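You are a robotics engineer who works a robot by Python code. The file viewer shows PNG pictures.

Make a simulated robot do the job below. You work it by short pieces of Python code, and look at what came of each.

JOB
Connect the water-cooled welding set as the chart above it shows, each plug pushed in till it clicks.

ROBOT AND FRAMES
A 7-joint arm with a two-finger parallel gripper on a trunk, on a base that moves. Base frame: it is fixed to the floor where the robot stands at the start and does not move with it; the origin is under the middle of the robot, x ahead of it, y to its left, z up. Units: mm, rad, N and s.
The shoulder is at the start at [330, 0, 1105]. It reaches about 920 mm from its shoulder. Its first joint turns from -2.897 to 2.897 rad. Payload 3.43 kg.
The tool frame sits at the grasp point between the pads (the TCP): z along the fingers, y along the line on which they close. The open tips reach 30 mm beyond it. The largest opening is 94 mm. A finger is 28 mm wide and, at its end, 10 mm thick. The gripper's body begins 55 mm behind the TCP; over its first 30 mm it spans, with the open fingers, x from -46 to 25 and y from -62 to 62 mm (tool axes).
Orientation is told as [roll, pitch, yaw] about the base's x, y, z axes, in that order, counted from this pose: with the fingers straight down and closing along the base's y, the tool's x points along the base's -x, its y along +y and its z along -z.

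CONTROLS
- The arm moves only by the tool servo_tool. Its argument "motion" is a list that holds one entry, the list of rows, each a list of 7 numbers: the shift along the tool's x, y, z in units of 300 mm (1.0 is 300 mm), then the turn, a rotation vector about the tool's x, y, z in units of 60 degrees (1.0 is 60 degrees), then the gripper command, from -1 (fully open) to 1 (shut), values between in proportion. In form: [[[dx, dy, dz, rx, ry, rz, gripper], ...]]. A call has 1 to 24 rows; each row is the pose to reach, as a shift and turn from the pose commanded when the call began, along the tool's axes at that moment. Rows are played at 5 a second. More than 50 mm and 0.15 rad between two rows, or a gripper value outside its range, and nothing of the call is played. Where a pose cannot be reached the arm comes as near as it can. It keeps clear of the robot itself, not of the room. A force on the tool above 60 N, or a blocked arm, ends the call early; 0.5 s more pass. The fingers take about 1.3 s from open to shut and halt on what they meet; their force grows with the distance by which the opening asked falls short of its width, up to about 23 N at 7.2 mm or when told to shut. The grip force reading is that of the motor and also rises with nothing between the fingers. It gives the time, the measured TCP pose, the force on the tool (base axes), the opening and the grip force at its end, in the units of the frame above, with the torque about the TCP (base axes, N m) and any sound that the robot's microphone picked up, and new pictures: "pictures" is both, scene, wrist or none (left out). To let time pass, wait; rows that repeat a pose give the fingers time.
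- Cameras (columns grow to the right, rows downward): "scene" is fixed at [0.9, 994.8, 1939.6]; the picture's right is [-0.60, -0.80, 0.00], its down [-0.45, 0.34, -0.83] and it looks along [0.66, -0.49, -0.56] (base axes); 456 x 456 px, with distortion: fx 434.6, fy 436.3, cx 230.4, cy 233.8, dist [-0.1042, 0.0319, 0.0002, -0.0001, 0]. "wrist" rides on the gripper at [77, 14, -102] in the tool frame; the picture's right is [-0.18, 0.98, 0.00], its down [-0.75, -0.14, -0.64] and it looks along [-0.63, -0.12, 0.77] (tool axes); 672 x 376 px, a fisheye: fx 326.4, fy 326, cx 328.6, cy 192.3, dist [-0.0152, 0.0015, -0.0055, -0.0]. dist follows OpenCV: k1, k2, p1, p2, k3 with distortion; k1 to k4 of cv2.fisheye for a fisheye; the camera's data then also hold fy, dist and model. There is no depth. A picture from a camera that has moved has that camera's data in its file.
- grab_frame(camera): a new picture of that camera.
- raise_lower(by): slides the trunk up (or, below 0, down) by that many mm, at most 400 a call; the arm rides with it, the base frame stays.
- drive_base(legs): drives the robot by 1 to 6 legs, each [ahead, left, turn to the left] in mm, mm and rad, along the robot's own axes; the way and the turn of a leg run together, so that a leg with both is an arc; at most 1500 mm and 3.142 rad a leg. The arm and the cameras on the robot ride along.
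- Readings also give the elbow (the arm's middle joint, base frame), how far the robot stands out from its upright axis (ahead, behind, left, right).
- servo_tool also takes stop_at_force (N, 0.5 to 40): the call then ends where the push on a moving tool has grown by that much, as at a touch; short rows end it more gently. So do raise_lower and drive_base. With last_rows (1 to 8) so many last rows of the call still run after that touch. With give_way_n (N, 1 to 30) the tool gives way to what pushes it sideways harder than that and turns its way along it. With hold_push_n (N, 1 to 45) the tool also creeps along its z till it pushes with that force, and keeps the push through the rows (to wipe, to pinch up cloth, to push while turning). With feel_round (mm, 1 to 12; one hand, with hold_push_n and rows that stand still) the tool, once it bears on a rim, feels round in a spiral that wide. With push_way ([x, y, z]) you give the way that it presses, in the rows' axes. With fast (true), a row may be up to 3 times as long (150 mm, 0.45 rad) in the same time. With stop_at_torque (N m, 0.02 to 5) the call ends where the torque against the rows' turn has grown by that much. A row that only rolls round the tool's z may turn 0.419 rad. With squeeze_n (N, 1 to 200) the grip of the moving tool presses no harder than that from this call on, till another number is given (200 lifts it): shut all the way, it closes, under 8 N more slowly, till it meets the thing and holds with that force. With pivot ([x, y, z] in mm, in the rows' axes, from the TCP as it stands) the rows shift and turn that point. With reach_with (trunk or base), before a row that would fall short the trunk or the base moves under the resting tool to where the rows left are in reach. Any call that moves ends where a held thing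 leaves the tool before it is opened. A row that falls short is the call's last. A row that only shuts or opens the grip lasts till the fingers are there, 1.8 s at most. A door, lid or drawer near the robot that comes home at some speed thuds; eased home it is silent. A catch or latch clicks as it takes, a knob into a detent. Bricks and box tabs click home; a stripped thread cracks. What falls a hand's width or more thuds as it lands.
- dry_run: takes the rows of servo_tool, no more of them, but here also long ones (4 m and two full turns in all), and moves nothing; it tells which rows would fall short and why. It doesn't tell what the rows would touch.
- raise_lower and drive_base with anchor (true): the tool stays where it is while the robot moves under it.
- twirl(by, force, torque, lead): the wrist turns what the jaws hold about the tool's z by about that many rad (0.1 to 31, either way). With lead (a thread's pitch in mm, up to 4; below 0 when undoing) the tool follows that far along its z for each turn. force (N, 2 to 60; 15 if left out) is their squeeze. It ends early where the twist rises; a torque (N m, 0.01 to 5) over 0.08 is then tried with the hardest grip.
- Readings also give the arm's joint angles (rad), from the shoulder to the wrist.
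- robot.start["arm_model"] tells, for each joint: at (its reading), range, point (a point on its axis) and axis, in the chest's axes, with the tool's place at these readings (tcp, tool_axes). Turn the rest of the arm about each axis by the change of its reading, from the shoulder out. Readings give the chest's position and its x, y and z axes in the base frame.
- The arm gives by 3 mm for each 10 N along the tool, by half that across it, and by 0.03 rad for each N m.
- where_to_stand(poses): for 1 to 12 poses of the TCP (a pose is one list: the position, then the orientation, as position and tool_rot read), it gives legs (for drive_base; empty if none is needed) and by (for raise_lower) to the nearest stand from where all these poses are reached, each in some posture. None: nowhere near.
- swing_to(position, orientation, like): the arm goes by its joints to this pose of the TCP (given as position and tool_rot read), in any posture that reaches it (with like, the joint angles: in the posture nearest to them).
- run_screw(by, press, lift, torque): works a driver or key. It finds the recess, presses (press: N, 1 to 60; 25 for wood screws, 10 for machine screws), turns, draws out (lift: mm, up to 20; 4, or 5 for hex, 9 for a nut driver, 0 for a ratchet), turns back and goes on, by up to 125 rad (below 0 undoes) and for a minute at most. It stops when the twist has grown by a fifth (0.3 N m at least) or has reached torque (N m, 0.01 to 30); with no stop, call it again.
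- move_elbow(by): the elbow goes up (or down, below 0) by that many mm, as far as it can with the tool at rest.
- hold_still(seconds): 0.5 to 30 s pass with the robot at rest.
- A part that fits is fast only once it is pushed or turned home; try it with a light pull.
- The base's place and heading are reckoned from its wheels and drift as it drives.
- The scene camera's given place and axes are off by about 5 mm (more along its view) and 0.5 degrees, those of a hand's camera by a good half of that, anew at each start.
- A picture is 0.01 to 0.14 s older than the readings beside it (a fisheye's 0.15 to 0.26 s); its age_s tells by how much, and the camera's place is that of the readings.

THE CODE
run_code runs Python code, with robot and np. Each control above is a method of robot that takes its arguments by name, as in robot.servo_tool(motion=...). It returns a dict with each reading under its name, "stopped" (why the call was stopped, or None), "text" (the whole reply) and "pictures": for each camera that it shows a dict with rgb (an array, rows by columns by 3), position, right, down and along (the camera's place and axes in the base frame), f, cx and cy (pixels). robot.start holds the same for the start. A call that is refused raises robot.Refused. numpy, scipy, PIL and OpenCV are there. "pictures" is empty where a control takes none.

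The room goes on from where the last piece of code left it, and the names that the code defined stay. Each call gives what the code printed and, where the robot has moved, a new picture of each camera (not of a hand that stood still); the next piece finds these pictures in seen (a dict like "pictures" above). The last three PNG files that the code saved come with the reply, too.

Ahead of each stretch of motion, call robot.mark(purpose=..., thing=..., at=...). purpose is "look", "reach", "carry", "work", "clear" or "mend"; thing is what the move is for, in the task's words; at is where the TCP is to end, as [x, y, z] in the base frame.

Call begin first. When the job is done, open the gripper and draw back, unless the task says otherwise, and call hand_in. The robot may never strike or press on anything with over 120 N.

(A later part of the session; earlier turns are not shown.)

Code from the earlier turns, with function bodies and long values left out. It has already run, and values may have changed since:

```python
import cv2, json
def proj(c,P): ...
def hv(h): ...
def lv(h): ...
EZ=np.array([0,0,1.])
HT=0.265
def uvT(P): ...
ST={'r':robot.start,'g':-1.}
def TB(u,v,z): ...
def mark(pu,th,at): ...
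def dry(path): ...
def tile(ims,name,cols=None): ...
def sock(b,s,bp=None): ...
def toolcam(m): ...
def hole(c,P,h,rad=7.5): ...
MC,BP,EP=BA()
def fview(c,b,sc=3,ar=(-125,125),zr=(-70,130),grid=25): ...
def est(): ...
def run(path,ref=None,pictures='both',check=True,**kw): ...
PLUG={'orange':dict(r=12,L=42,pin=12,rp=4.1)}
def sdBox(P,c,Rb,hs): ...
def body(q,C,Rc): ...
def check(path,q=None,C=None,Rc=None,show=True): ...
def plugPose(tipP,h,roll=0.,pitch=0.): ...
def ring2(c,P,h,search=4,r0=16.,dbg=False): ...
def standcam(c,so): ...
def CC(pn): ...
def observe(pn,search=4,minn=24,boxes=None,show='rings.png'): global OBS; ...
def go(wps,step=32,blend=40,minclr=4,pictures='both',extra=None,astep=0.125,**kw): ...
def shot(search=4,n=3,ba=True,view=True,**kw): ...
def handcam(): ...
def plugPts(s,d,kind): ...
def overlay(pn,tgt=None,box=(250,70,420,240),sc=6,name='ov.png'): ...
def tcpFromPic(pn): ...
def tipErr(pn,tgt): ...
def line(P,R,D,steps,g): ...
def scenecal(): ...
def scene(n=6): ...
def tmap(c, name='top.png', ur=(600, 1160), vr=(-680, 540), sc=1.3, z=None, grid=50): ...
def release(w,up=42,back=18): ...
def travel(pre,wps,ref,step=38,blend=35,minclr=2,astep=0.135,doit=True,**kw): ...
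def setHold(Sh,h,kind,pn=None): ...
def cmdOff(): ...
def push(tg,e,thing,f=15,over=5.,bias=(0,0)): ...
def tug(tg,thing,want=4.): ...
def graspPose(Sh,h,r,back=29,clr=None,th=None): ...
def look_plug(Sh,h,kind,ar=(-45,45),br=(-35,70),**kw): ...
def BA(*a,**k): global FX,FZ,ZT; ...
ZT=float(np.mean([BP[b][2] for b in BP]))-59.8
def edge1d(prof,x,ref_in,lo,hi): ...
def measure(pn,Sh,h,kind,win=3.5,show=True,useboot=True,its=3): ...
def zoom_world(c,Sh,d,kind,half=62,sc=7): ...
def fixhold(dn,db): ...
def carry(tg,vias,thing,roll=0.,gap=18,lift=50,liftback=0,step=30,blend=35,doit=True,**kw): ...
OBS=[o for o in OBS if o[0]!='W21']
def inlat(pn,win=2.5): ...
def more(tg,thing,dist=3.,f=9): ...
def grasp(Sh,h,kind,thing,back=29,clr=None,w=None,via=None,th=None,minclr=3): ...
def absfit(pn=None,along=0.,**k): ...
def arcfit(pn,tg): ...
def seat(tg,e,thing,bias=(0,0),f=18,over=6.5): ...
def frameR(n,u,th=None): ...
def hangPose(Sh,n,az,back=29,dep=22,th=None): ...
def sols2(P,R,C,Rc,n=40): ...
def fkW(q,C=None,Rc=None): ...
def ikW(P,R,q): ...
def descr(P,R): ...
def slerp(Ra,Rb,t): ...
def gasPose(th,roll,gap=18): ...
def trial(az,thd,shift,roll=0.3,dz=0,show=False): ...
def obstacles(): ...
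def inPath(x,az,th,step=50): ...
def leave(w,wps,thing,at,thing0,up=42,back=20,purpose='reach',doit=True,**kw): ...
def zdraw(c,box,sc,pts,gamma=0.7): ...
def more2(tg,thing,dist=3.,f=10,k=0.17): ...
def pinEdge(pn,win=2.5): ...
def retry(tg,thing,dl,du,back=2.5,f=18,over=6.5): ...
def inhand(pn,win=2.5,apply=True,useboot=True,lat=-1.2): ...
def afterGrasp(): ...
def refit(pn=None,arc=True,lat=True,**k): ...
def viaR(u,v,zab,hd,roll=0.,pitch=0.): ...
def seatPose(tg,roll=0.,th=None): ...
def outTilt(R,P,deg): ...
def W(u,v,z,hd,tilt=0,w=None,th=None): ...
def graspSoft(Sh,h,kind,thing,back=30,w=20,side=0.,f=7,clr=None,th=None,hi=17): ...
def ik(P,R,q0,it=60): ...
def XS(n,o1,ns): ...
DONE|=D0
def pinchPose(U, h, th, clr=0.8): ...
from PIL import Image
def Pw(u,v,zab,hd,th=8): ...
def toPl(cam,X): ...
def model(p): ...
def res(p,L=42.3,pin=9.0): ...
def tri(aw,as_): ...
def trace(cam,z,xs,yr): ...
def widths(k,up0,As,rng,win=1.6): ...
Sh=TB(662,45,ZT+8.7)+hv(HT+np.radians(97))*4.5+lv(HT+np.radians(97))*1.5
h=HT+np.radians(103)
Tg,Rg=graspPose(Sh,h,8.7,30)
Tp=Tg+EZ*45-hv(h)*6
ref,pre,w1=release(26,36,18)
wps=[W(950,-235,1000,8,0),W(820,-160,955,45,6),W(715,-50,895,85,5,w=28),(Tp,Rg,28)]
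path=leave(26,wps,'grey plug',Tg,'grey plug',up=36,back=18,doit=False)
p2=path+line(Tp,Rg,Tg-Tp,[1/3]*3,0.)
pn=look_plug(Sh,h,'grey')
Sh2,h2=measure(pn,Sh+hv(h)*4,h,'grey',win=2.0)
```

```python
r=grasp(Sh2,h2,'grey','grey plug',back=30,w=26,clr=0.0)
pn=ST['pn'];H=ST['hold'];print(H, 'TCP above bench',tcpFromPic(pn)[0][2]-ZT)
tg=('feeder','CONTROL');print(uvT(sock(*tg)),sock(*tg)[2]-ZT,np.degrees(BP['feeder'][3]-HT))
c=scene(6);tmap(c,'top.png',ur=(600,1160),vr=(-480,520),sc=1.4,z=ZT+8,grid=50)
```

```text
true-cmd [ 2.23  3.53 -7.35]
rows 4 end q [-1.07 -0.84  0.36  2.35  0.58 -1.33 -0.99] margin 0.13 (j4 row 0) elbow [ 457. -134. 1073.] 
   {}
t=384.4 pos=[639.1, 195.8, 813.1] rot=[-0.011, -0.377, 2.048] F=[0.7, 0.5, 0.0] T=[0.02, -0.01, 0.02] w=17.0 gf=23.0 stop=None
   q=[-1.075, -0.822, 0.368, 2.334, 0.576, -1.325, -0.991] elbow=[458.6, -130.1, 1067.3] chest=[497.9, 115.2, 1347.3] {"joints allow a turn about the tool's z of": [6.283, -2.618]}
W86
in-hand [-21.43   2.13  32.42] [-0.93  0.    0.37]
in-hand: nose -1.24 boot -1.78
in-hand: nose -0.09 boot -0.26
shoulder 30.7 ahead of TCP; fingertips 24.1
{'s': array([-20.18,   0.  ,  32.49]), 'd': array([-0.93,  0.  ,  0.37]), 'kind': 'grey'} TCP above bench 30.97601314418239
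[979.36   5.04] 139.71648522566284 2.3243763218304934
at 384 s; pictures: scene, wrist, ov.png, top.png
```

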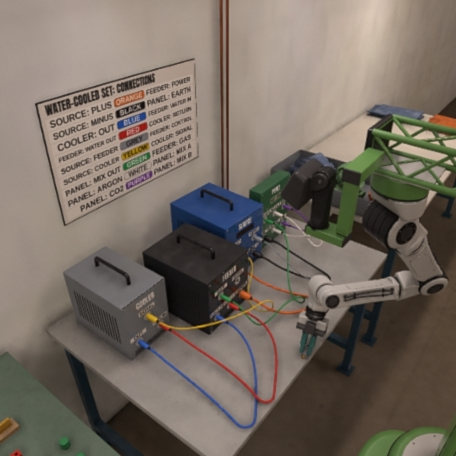

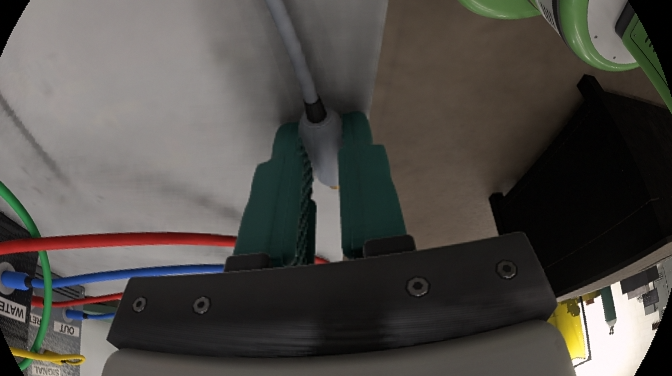

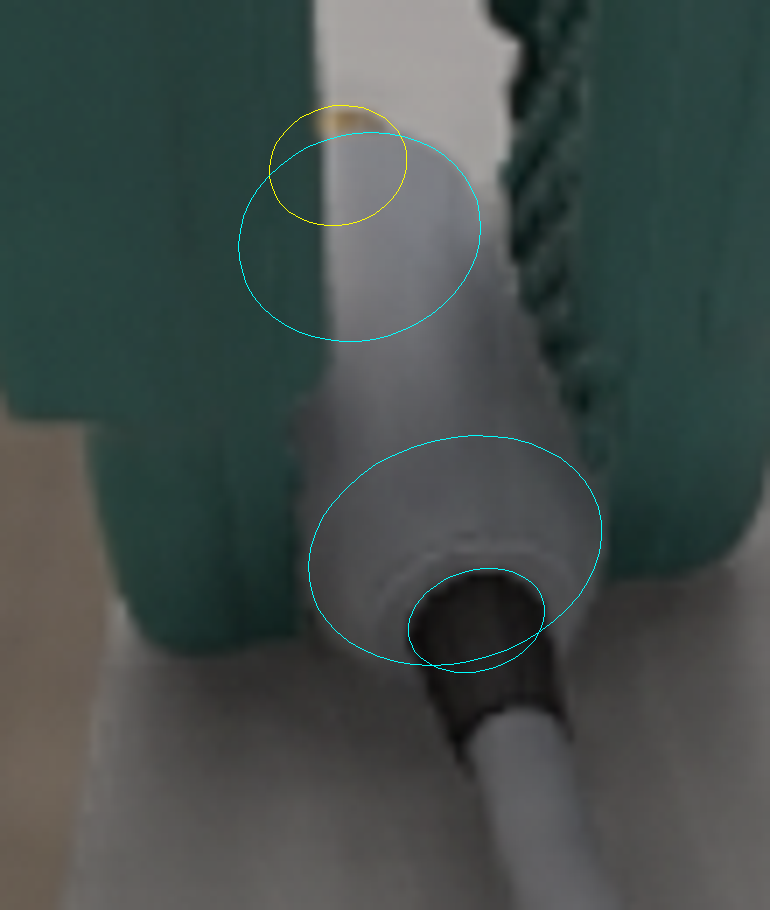

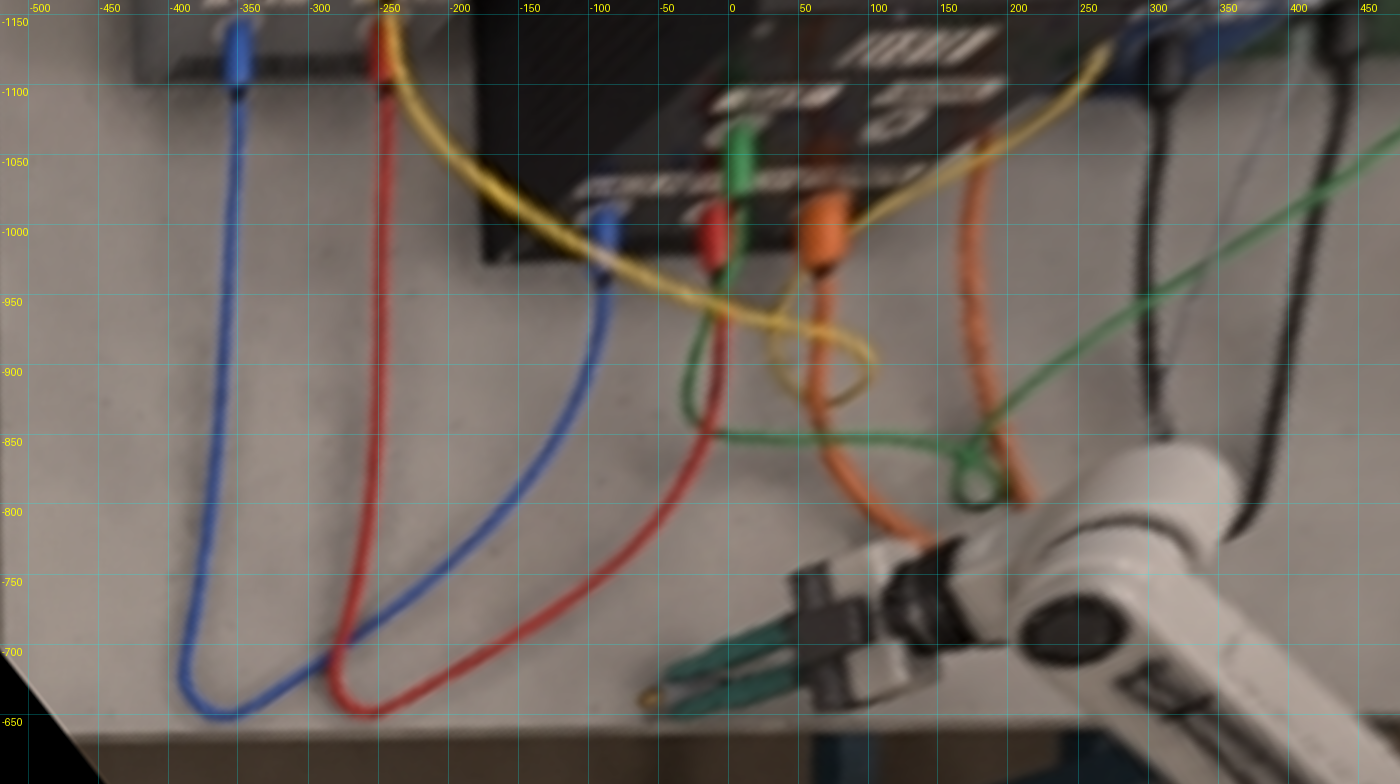

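```python
uu,vv,zz=np.meshgrid(np.arange(780,980,2.),np.arange(-100,140,2.),np.arange(2,200,2.),indexing='ij')
X=uu.reshape(-1,1)*hv(HT)+vv.reshape(-1,1)*lv(HT)+(ZT+zz.reshape(-1,1))*EZ
print(np.allclose(TB(800,10,ZT),800*hv(HT)+10*lv(HT)+ZT*EZ))
def hit(cam,f,dil=1):
    im=cam['rgb'].astype(float);m=f(im[...,0],im[...,1],im[...,2]).astype(np.uint8);m=cv2.dilate(m,np.ones((dil,dil),np.uint8))
    uv=proj(cam,X).round().astype(int);ok=(uv[:,0]>=0)&(uv[:,0]<m.shape[1])&(uv[:,1]>=0)&(uv[:,1]<m.shape[0]);o=np.zeros(len(X),bool);o[ok]=m[uv[ok,1],uv[ok,0]]>0;return o
yel=lambda r,g,b:(g>1.45*b)&(r>g)&(g>0.68*r)&(r>70)
grn=lambda r,g,b:(g>1.3*r)&(g>1.2*b)
for nm,f in (('yellow',yel),('green',grn)):
    k=hit(c,f)&hit(CC('W82'),f,3);Q=np.c_[uu.ravel(),vv.ravel(),zz.ravel()][k]
    for v0 in range(-100,140,20):
        q=Q[(Q[:,1]>=v0)&(Q[:,1]<v0+20)]
        if len(q): t_=q[q[:,2].argmax()];print(nm,v0,'highest',t_,'u range',q[:,0].min(),q[:,0].max())
vias=[viaR(700,65,95,88,0,-3),viaR(775,55,160,60),viaR(850,25,185,27),viaR(905,8,170,7)]
carry(tg,vias,'grey plug',0.,lift=35,step=28,doit=False)
```

```text
True
yellow -60 highest [824. -44.  50.] u range 824.0 914.0
yellow -40 highest [886. -40.  52.] u range 838.0 946.0
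yellow -20 highest [842.  -2. 114.] u range 842.0 956.0
yellow 0 highest [834.  12. 126.] u range 834.0 968.0
yellow 20 highest [846.  24. 124.] u range 846.0 972.0
yellow 40 highest [852.  40. 122.] u range 852.0 966.0
yellow 60 highest [872.  60. 118.] u range 872.0 952.0
yellow 80 highest [906.  88. 114.] u range 904.0 936.0
green 80 highest [946.  98. 146.] u range 914.0 976.0
green 100 highest [952. 104. 148.] u range 930.0 978.0
green 120 highest [952. 120. 146.] u range 952.0 952.0
own IK fails at row 4 [684.39 210.85 920.89] [-0.37 -0.52  0.12  2.54  0.39 -1.88 -1.07]
every row is in reach
at 384 s; pictures: scene, wrist
```

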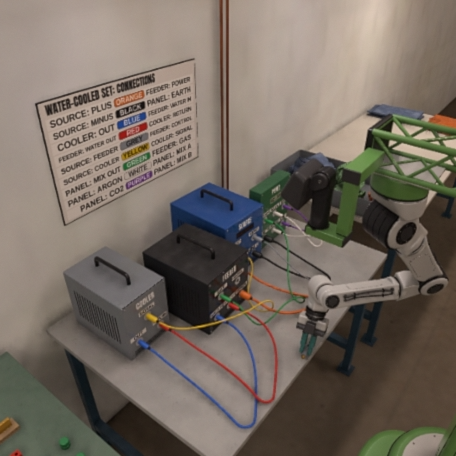

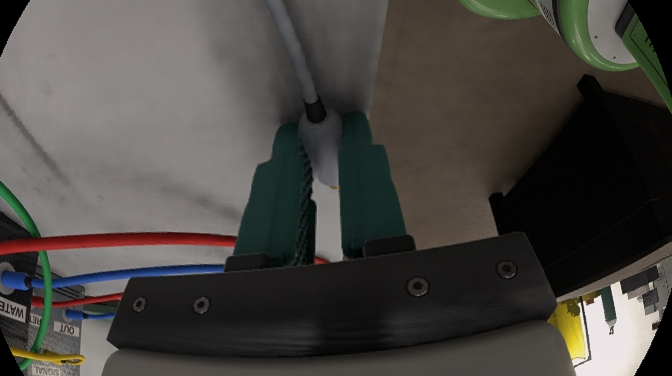

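```python
vias=[viaR(722,66,68,90),viaR(790,58,138,63),viaR(850,25,180,28),viaR(905,8,166,7)]
carry(tg,vias,'grey plug',0.,lift=25,step=28,doit=False)
```

```text
rows 19 end q [-0.05  0.08 -0.17  2.08 -0.06 -1.79  0.18] margin 0.02 (j4 row 8) elbow [559. 143. 981.] 
   {'hand': '28 feeder @18', 'rail': '7 feeder @18'}
every row is in reach
at 384 s; pictures: scene, wrist
```

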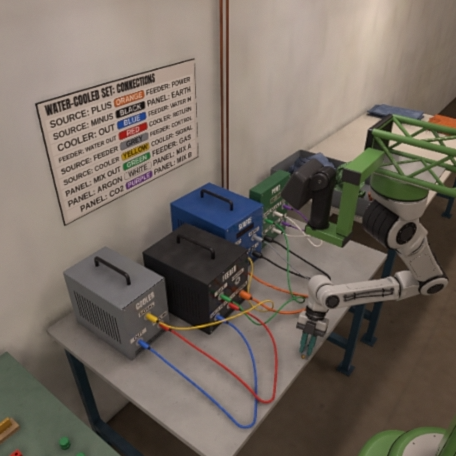

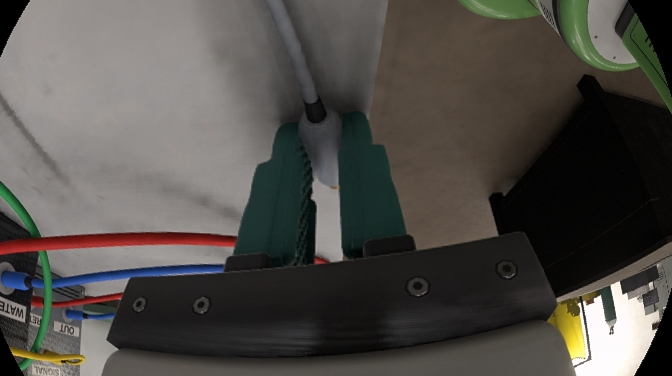

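```python
e=carry(tg,vias,'grey plug',0.,lift=25,step=28)
e=refit()
```

```text
rows 18 end q [-0.06  0.01 -0.17  2.16 -0.08 -1.8   0.18] margin 0.02 (j4 row 8) elbow [532. 134. 977.] 
   {'hand': '57 feeder @17', 'rail': '37 feeder @17'}
t=388.6 pos=[890.6, 244.2, 941.7] rot=[-0.003, -0.388, 0.302] F=[-0.5, -0.3, -1.1] T=[0.02, -0.02, -0.02] w=17.0 gf=23.0 stop=None
   q=[-0.815, 0.01, 0.59, 2.157, -0.089, -1.784, 0.169] elbow=[530.6, 137.5, 973.7] chest=[497.2, 114.9, 1343.9] {"joints allow a turn about the tool's z of": [2.793, -3.142]}
W87
in-hand: nose +0.91 boot -0.28
slip since grasp [ 1.   -0.02]
tip (along,left,up) [-15.07  -0.77  -2.15] axis err yaw -0.28 pitch 0.63 deg
in-hand: nose +0.91 boot -0.28
in-hand: nose +0.75 boot -0.50
tip (along,left,up) [-14.84  -0.76  -1.06] axis err yaw -0.28 pitch 2.09 deg
arc: ring seen right 1.33 up -0.42 (n 51, -86..80 deg, rms 0.44)
-> e [-14.84   0.56  -0.64]
at 389 s; pictures: scene, wrist, w.png, ov.png
```

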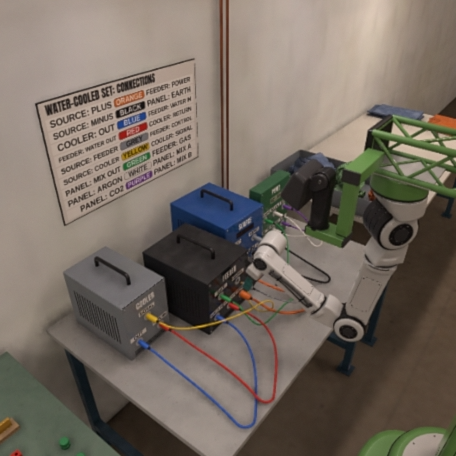

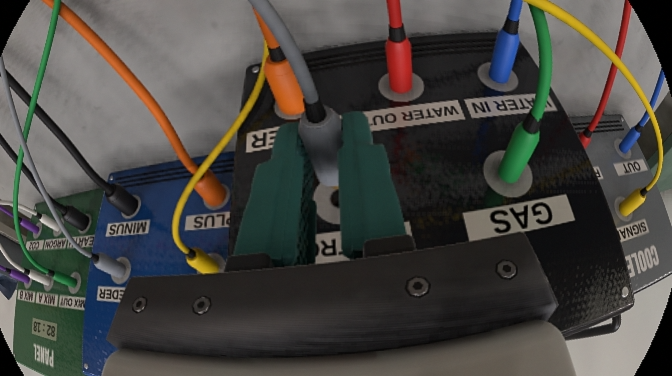

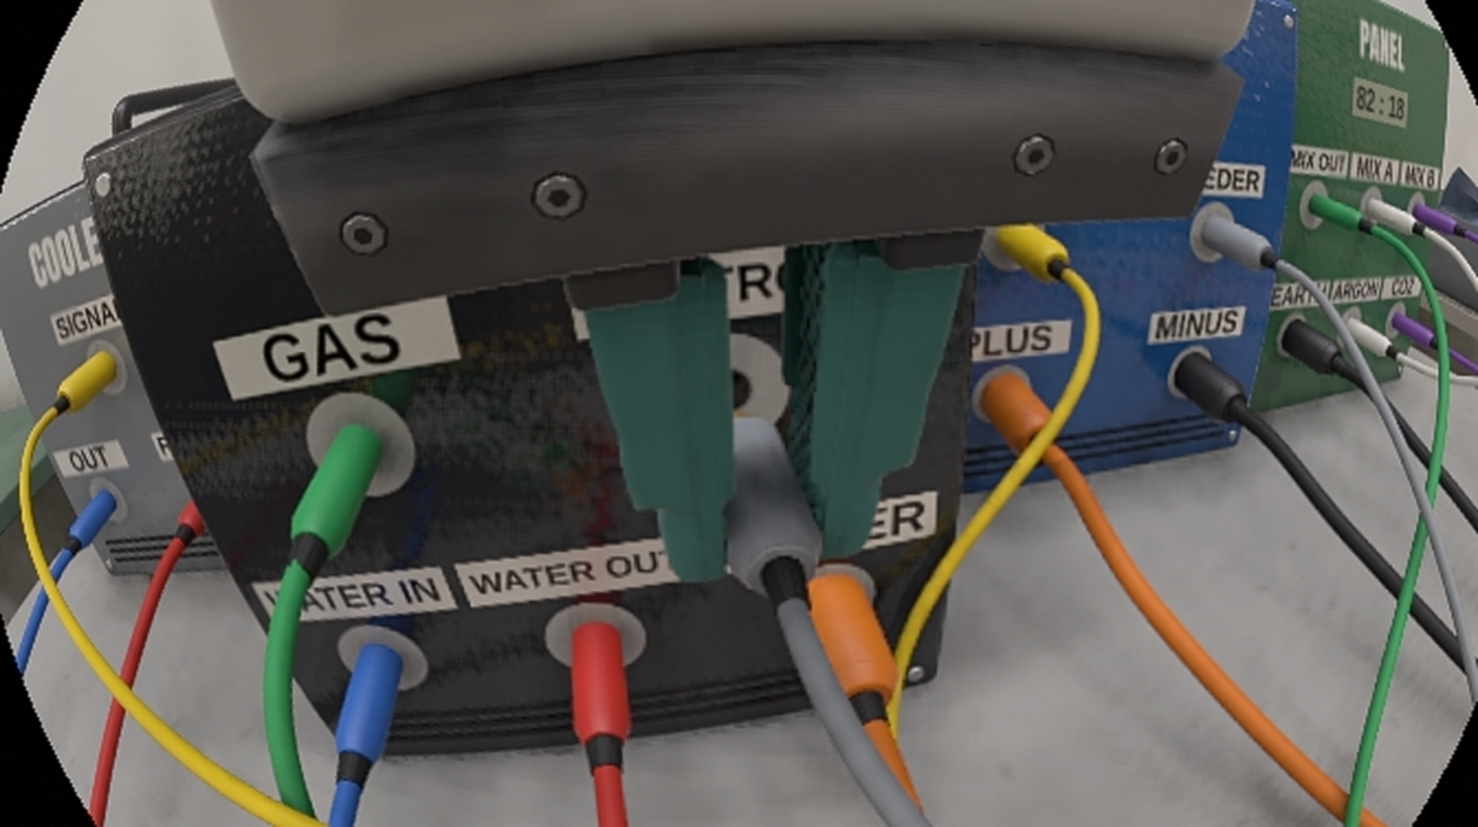

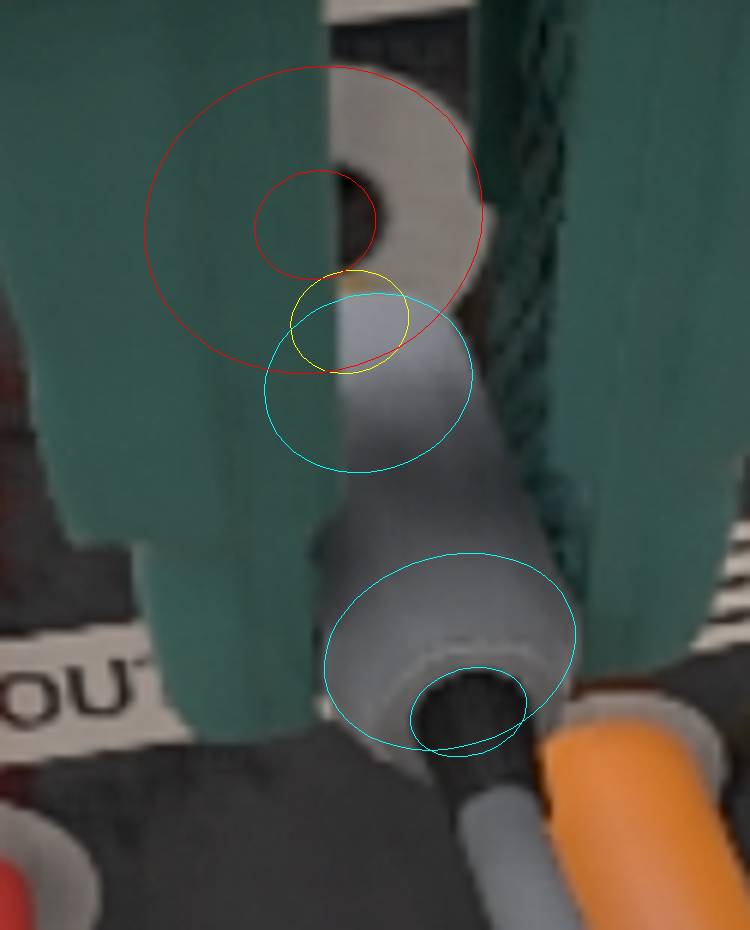

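```python
pn=ST['pn'];H=ST['hold']
H['s']=np.array([-20.18,0,32.49]);P_,R_=tcpFromPic('W86');d_=R_.T@hv(h2);d_[1]=0;H['d']=d_/np.linalg.norm(d_)
PLUG['grey']['usepin']=False
a0=inhand('W86');a1=inhand(pn)
PLUG['grey']['usepin']=True
print(widths('W86',0,[-43,-45,-47,-49],[3.9,3.7,3.5,3.3]).tolist(),widths(pn,0,[-43,-45,-47,-49],[3.9,3.7,3.5,3.3]).tolist())
D0=set(DONE);DONE.clear()
observe(pn,4,minn=18,show=None)
DONE.update(D0)
if any(o[0]==pn for o in OBS): BA()
e=tipErr(pn,tg);o=arcfit(pn,tg);print(o)
overlay(pn,tg,(270,80,395,235),6)
```

```text
in-hand: nose +1.40 boot -0.26
in-hand: nose +0.20 boot -0.28
[[7.9, 7.34, 7.22, 6.59], [-0.16, -0.13, -0.13, -0.21]] [[7.61, 7.54, 7.09, 6.66], [0.05, 0.04, 0.06, 0.12]]
   cooler OUT off [-0.8 -0.6] r 15.77 n 43 rms 0.32
   cooler SIGNAL off [-0.4 -0.2] r 15.80 n 34 rms 0.10
   feeder WATER IN off [ 0.4 -0.4] r 15.90 n 54 rms 0.10
   feeder WATER OUT off [ 0.9 -0.3] r 15.90 n 55 rms 0.16
   feeder GAS off [0.6 0.1] r 15.93 n 49 rms 0.11
   source PLUS off [ 1.3 -0. ] r 15.88 n 27 rms 0.20
   source FEEDER off [0.6 0.2] r 15.84 n 32 rms 0.11
   panel MIX OUT off [0.2 0.2] r 15.74 n 44 rms 0.11
cost 104.5 mount [ 0.88 -0.62  3.82] [0.04 0.21 0.18] sd [0.16 0.72 0.45] finger [ 12.87 -13.88  27.9    1.04  -0.97] last stand [-0.8   0.04  0.23]
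   cooler [977.94 605.67 841.94   0.29  50.01   0.    79.62] 16.76 deg sd [0.75 0.59 0.86] 0.17
   feeder [928.51 308.6  841.99   0.31  74.83  50.15  79.75] 17.59 deg sd [0.53 0.44 0.83] 0.08
   source [1107.94   99.01  841.65    0.23   60.12   60.06   79.82] 13.31 deg sd [0.49 0.43 0.84] 0.20
   panel [1202.28 -142.56  841.75    0.28   74.94   74.98   89.77] 16.15 deg sd [0.56 0.43 0.84] 0.08
   [] {'W84': [-0.19, 0.19, -0.32, 0.0, 0.01, 0.01], 'W87': [-0.14, 0.38, -0.28, 0.02, -0.01, -0.01]}
tip (along,left,up) [-14.7    0.15  -2.39] axis err yaw -0.37 pitch 0.65 deg
arc: ring seen right 0.58 up -0.67 (n 52, -88..82 deg, rms 0.58)
[ 0.58 -0.67]
at 389 s; pictures: ov.png
```

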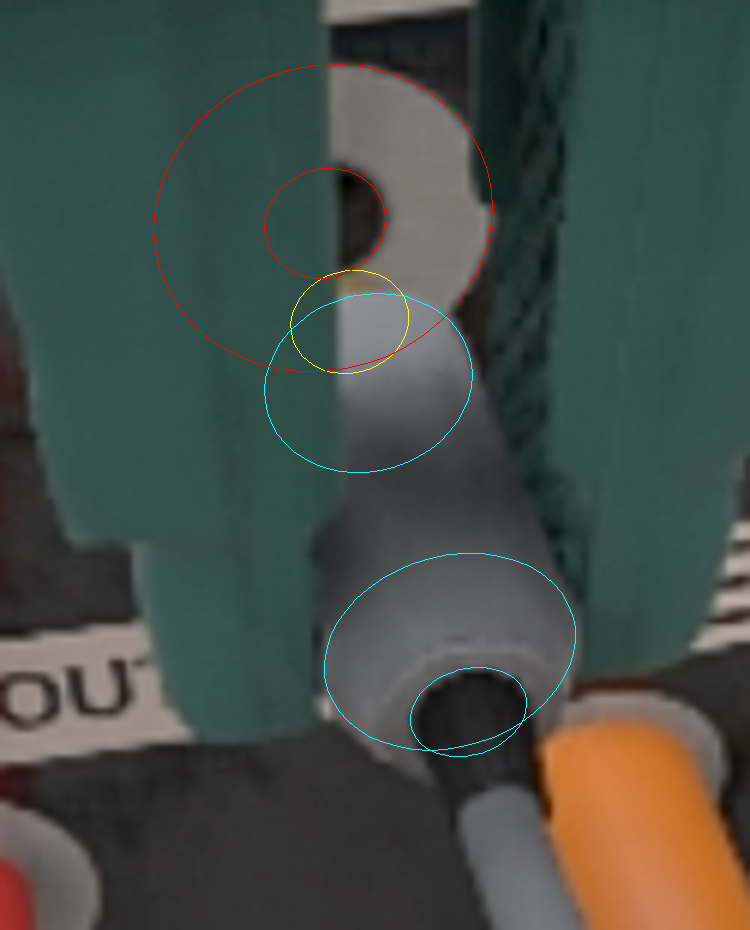

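```python
e=np.array([e[0],0.15,-2.45])
F=seat(tg,e,'grey plug');print(F,len(DONE))
```

```text
t=391.2 pos=[915.9, 249.8, 944.2] rot=[-0.005, -0.372, 0.305] F=[-16.1, -6.1, -1.8] T=[-0.1, 0.27, 0.01] w=17.0 gf=23.3 stop=None
   q=[-0.771, 0.12, 0.602, 2.068, -0.127, -1.796, 0.087] elbow=[551.6, 171.1, 980.3] chest=[496.7, 114.7, 1344.0] {"joints allow a turn about the tool's z of": [4.189, -3.142], 'heard': 'snap'}
depth 10.5 of 9.5; force along -17.2 left -0.9 up -1.8; heard snap
t=391.8 pos=[915.5, 249.8, 943.8] rot=[-0.007, -0.385, 0.305] F=[1.6, -0.9, -1.0] T=[-0.01, 0.0, -0.02] w=17.0 gf=23.0 stop=None
   q=[-0.777, 0.106, 0.6, 2.079, -0.124, -1.78, 0.101] elbow=[548.0, 165.4, 979.2] chest=[497.6, 114.9, 1343.9] {"joints allow a turn about the tool's z of": [4.189, -3.142]}
pull: force along socket 1.3 N, moved -0.4 of 7.0 None
1.2531799627972506 17
at 392 s; pictures: scene, wrist
```

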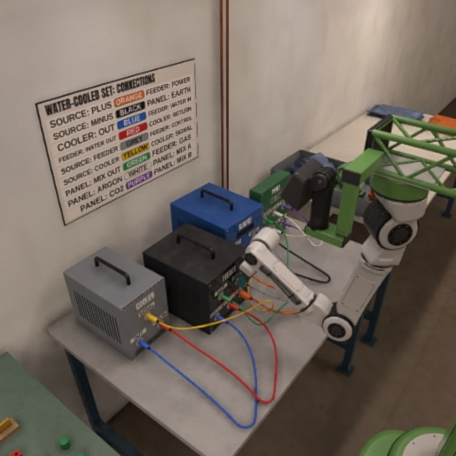

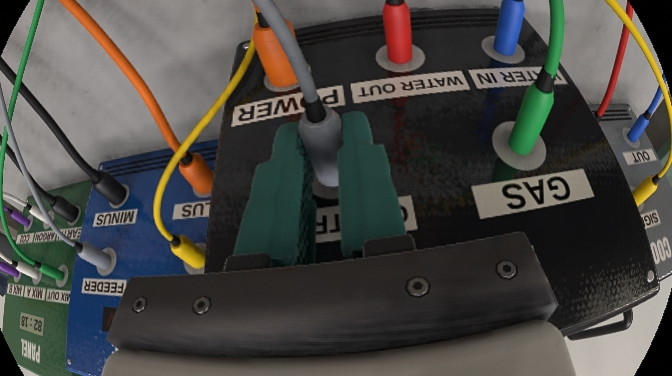

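```python
n=hv(BP['feeder'][3]);ref=ST['cmd'];P,R=ref;P0=np.array(ST['r']['position'])
mark('work','light pull on grey plug',P-n*1.3)
r=run(line(P,R,-n,[0.65]*2,1.),ref,pictures='wrist',check=False)
F2=np.array(r['contact_force'])@n;print('pull %.1f N, moved %.1f'%(F2,(np.array(r['position'])-P0)@n),r.get('heard'))
if F2>2: DONE.add(tg)
print(len(DONE))
for (u_,v_,z_,th_) in [(820,-70,1030,42),(800,-70,1020,48),(780,-70,1010,52)]:
    wps=[W(880,-25,1015,0,0,w=50,th=np.radians(30)),W(u_,v_,z_,-4,0,w=94,th=np.radians(th_))]
    path=leave(28,wps,'grey plug',wps[-1][0],'grey plug',up=36,back=18,purpose='clear',doit=False)
```

```text
t=392.3 pos=[914.4, 250.1, 944.6] rot=[-0.002, -0.39, 0.301] F=[7.5, -0.7, -0.1] T=[-0.02, -0.22, -0.07] w=17.0 gf=23.1 stop=None
   q=[-0.778, 0.101, 0.599, 2.08, -0.124, -1.775, 0.106] elbow=[549.5, 163.2, 978.7] chest=[497.6, 114.9, 1343.8] {"joints allow a turn about the tool's z of": [4.189, -3.142]}
pull 6.9 N, moved -1.0 None
18
own IK fails at row 5 [ 818.41  158.37 1027.17] [-0.01 -0.15 -0.16  2.54 -0.14 -1.8   0.13]
would fall short: row 6, 7 (row 6: joint 4 at its end (1 is at the shoulder); short by 9.0 mm and 0.035 rad; the last pose is in reach with the trunk moved by 50.0 mm; with reach_with the robot looks for a place from which the rows are in reach)
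own IK fails at row 5 [ 822.79  173.83 1017.52] [-0.83 -0.19  0.56  2.51 -0.08 -1.8   0.29]
would fall short: row 7, 8 (row 7: joint 4 at its end (1 is at the shoulder); short by 31.0 mm and 0.105 rad; the last pose is in reach with the trunk moved by 50.0 mm; with reach_with the robot looks for a place from which the rows are in reach)
own IK fails at row 5 [ 809.38  168.19 1012.26] [-0.42 -0.21  0.19  2.54 -0.12 -1.74  0.22]
would fall short: row 6, 7, 8 (row 6: joint 2, 4 at its end (1 is at the shoulder); short by 10.0 mm and 0.035 rad; the last pose is in reach with the trunk moved by 50.0 mm; with reach_with the robot looks for a place from which the rows are in reach)
at 392 s; pictures: scene, wrist
```

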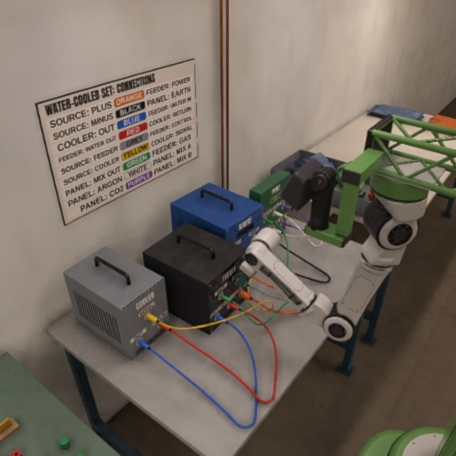

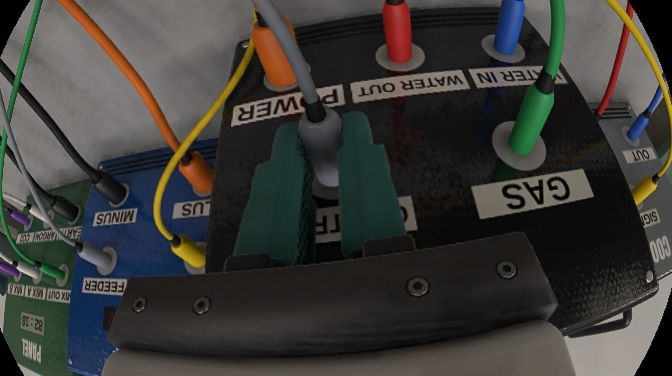

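```python
for (u_,v_,z_,th_) in [(845,-60,1030,26),(835,-90,1020,28),(830,-120,1030,28),(845,-80,1030,32)]:
    wps=[W(880,-22,1010,0,0,w=50,th=np.radians(24)),W(u_,v_,z_,0,0,w=94,th=np.radians(th_))]
    print(u_,v_,z_,th_);path=leave(28,wps,'grey plug',wps[-1][0],'grey plug',up=36,back=18,purpose='clear',doit=False)
```

```text
845 -60 1030 26
own IK fails at row 5 [ 836.55  173.66 1025.53] [-1.5  -0.26  1.2   2.48  0.1  -1.98  0.44]
would fall short: row 7 (row 7: joint 4, 6 at its end (1 is at the shoulder); short by 10.0 mm and 0.0 rad; another posture of the arm reaches the last pose; with reach_with the robot looks for a place from which the rows are in reach)
835 -90 1020 28
own IK fails at row 3 [ 859.88  211.62 1006.14] [-0.79  0.08  0.6   2.27 -0.12 -1.95  0.11]
every row is in reach
830 -120 1030 28
own IK fails at row 3 [ 861.75  213.66 1005.24] [-0.79  0.08  0.6   2.26 -0.12 -1.94  0.11]
would fall short: row 7, 8 (row 7: joint 4, 6 at its end (1 is at the shoulder); short by 16.0 mm and 0.017 rad; another posture of the arm reaches the last pose; with reach_with the robot looks for a place from which the rows are in reach)
845 -80 1030 32
rows 7 end q [ 1.66 -0.4  -1.43  2.54 -0.24 -1.92 -0.48] margin 0.02 (j4 row 6) elbow [ 507.  260. 1000.] 
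   {'hand': '36 feeder @0', 'rail': '15 feeder @0'}
every row is in reach
at 392 s; pictures: scene, wrist
```

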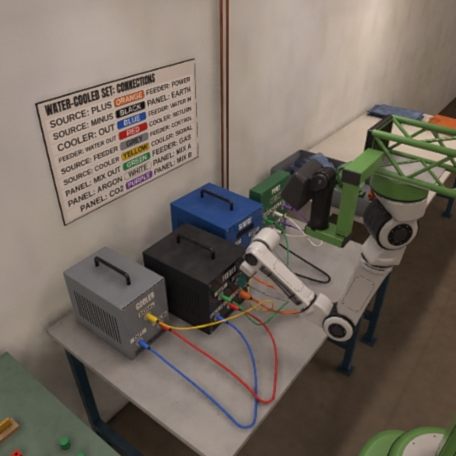

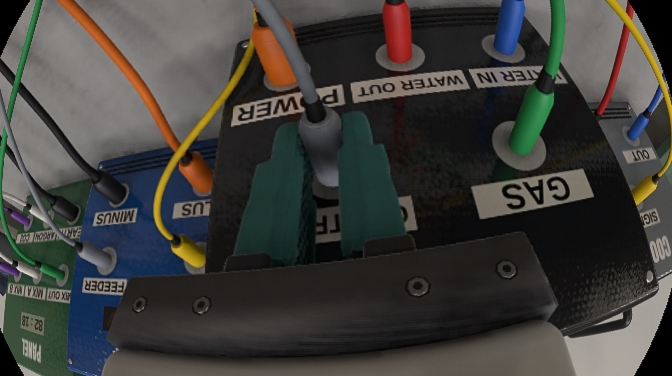

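```python
wps=[W(872,-20,1008,0,0,w=94,th=np.radians(32))]
r=leave(28,wps,'grey plug',wps[-1][0],'grey plug',up=36,back=18,purpose='clear')
if not r['stopped']:
    mark('clear','welding set',np.array(r['position'])-hv(0.287)*160)
    r=robot.drive_base(legs=[[-160,0,0]]);print(r['text'][:700])
cw=robot.grab_frame(camera='wrist')['pictures']['wrist']
ims=[robot.grab_frame(camera='wrist')['pictures']['wrist']['rgb'].astype(float) for i in range(4)]
Image.fromarray(np.mean(ims,0).round().astype(np.uint8)).rotate(180).resize((2016,1128),Image.LANCZOS).save('w.png')
c=scene(8);Image.fromarray(c['rgb']).crop((20,50,400,440)).resize((1520,1560),Image.LANCZOS).save('sc.png')
```

```text
rows 5 end q [-0.84 -0.18  0.55  2.49 -0.09 -1.8   0.3 ] margin 0.08 (j4 row 4) elbow [500.  74. 973.] 
   {'hand': '36 feeder @0', 'rail': '15 feeder @0'}
t=394.4 pos=[884.2, 238.0, 983.8] rot=[-0.001, -0.431, 0.289] F=[-0.6, -0.3, -0.6] T=[-0.02, -0.02, 0.0] w=42.8 gf=0.0 stop=None
   q=[-0.798, 0.04, 0.579, 2.265, -0.113, -1.874, 0.15] elbow=[535.3, 143.1, 974.0] chest=[497.2, 114.9, 1343.9] {"joints allow a turn about the tool's z of": [2.793, -3.142]}
t=395.5 pos=[847.6, 212.1, 1004.0] rot=[-0.002, -0.57, 0.262] F=[0.3, 0.3, 0.5] T=[-0.02, -0.01, 0.0] w=93.5 gf=0.1 stop=None
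   q=[-0.817, -0.188, 0.517, 2.471, -0.098, -1.768, 0.309] elbow=[494.8, 72.2, 974.6] chest=[497.2, 114.9, 1343.9] {"joints allow a turn about the tool's z of": [2.793, -4.363]}
time_s: 397.2
position: [698.6, 168.9, 1004.4]
tool_rot: [-0.002, -0.57, 0.264]
contact_force: [-1.0, 0.1, -0.6]
ft_torque: [0.04, -0.01, 0.03]
grip_width: 93.5
finger_force: 0.1
joint angles: [-0.817, -0.188, 0.517, 2.471, -0.098, -1.77, 0.309]
elbow: [344.3, 32.7, 972.8]
trunk travel left (down, up): [-540.0, 70.0]
robot x, y, heading: [29.4, -19.9, 0.281]
stands out: [724.0, 450.0, 324.0, 333.0]
chest position: [347.2, 73.2, 1343.9]
chest axes: [[0.9597, 0.281, -0.0002], [-0.281, 0.9597, 0.0], [0.0002, 0.0001, 1.0]]
at 397 s; pictures: scene, wrist, sc.png
```

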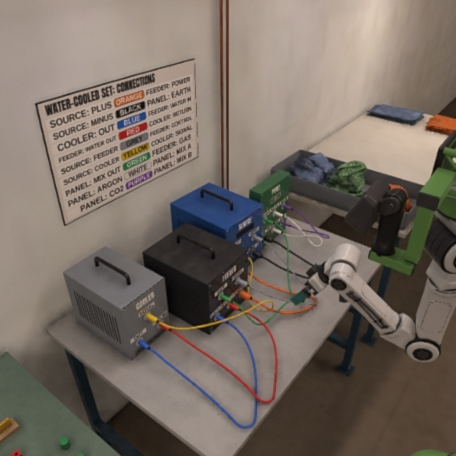

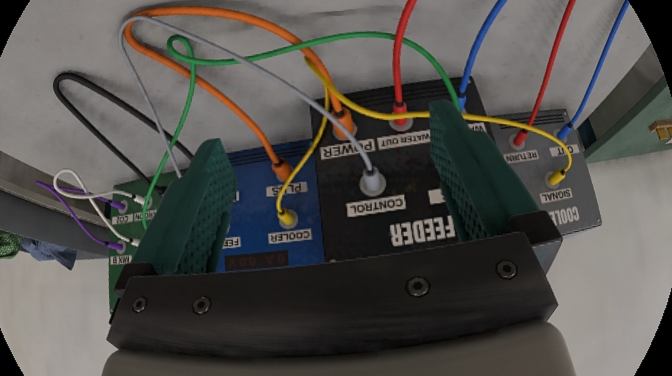

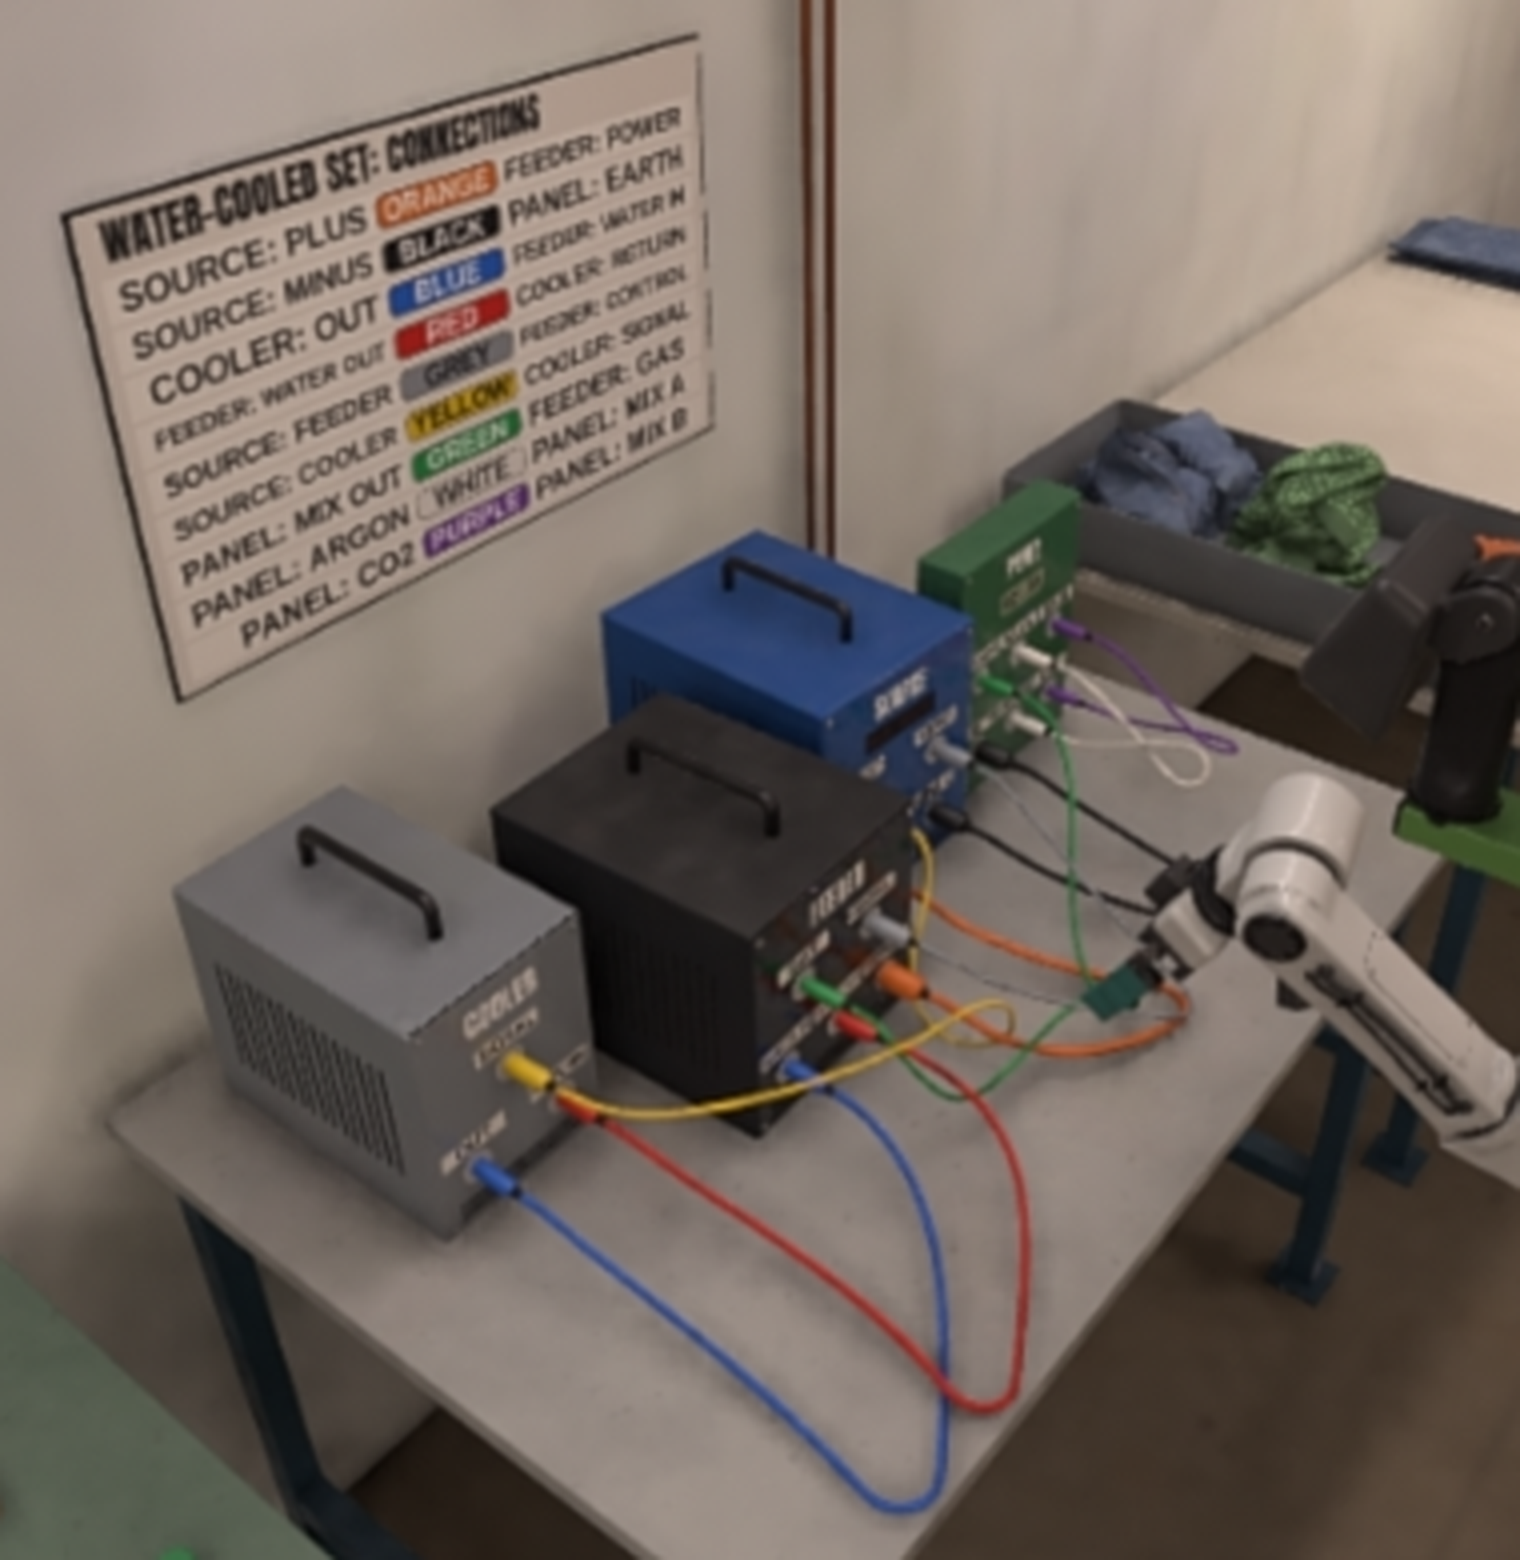

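```python
ims=[]
for pn_,t_,k_ in [('W87',('feeder','WATER OUT'),'red'),('W87',('feeder','WATER IN'),'blue'),('W87',('feeder','GAS'),'green'),('W87',('source','FEEDER'),'grey'),('W78',('feeder','WATER OUT'),'red'),('W87',('cooler','RETURN'),'red')]:
    ims.append(zoom_world(CC(pn_),sock(*t_),hv(BP[t_[0]][3]),k_,half=45,sc=5))
tile(ims[:3],'pl.png');tile(ims[3:],'ov.png')
Image.fromarray(np.mean([robot.grab_frame(camera='wrist')['pictures']['wrist']['rgb'].astype(float) for i in range(4)],0).round().astype(np.uint8)).crop((30,0,640,300)).rotate(180).resize((1830,900),Image.LANCZOS).save('fin.png')
```

```text
at 397 s; pictures: pl.png, ov.png, fin.png
```

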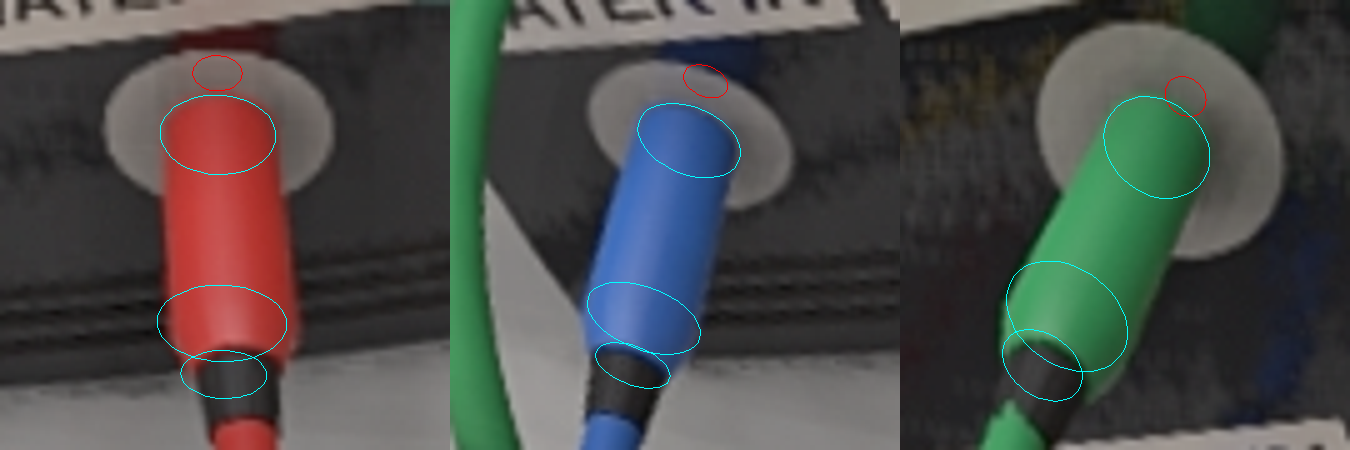

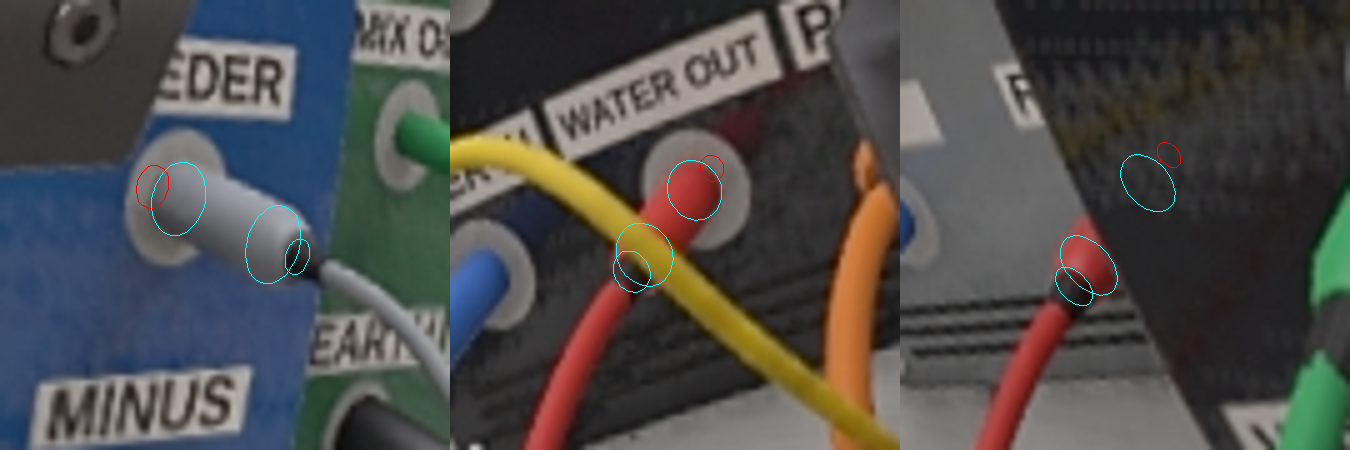

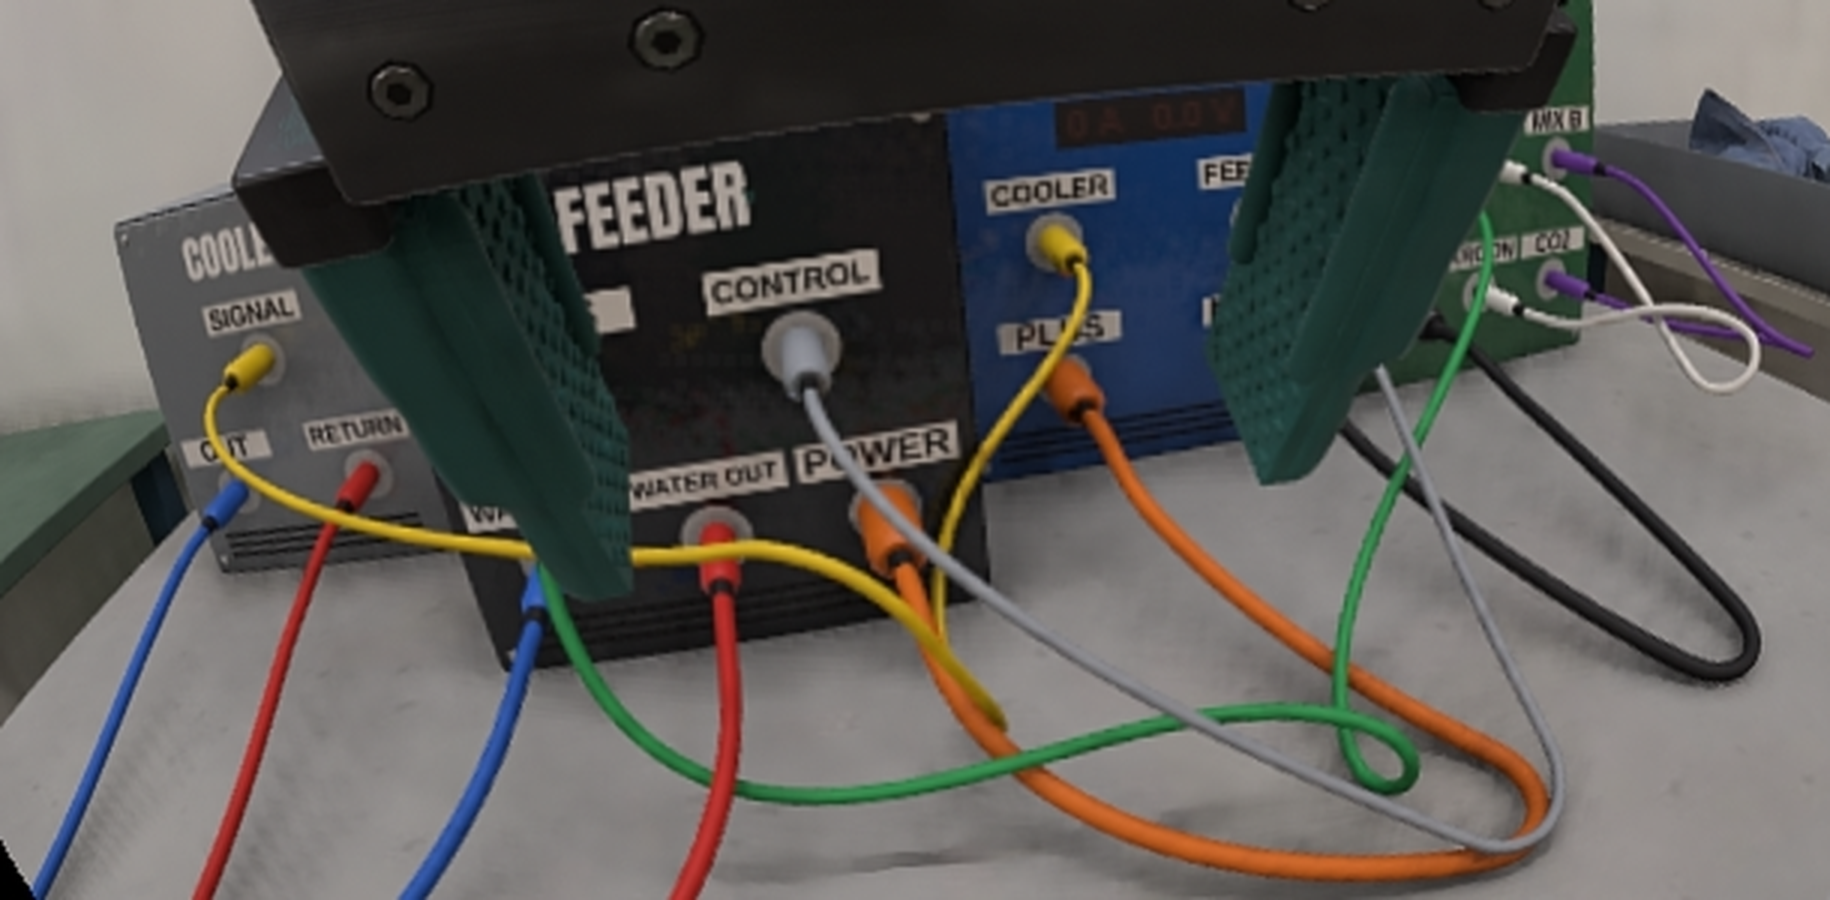

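Request:
hand_in()

```text
Handed in.
```

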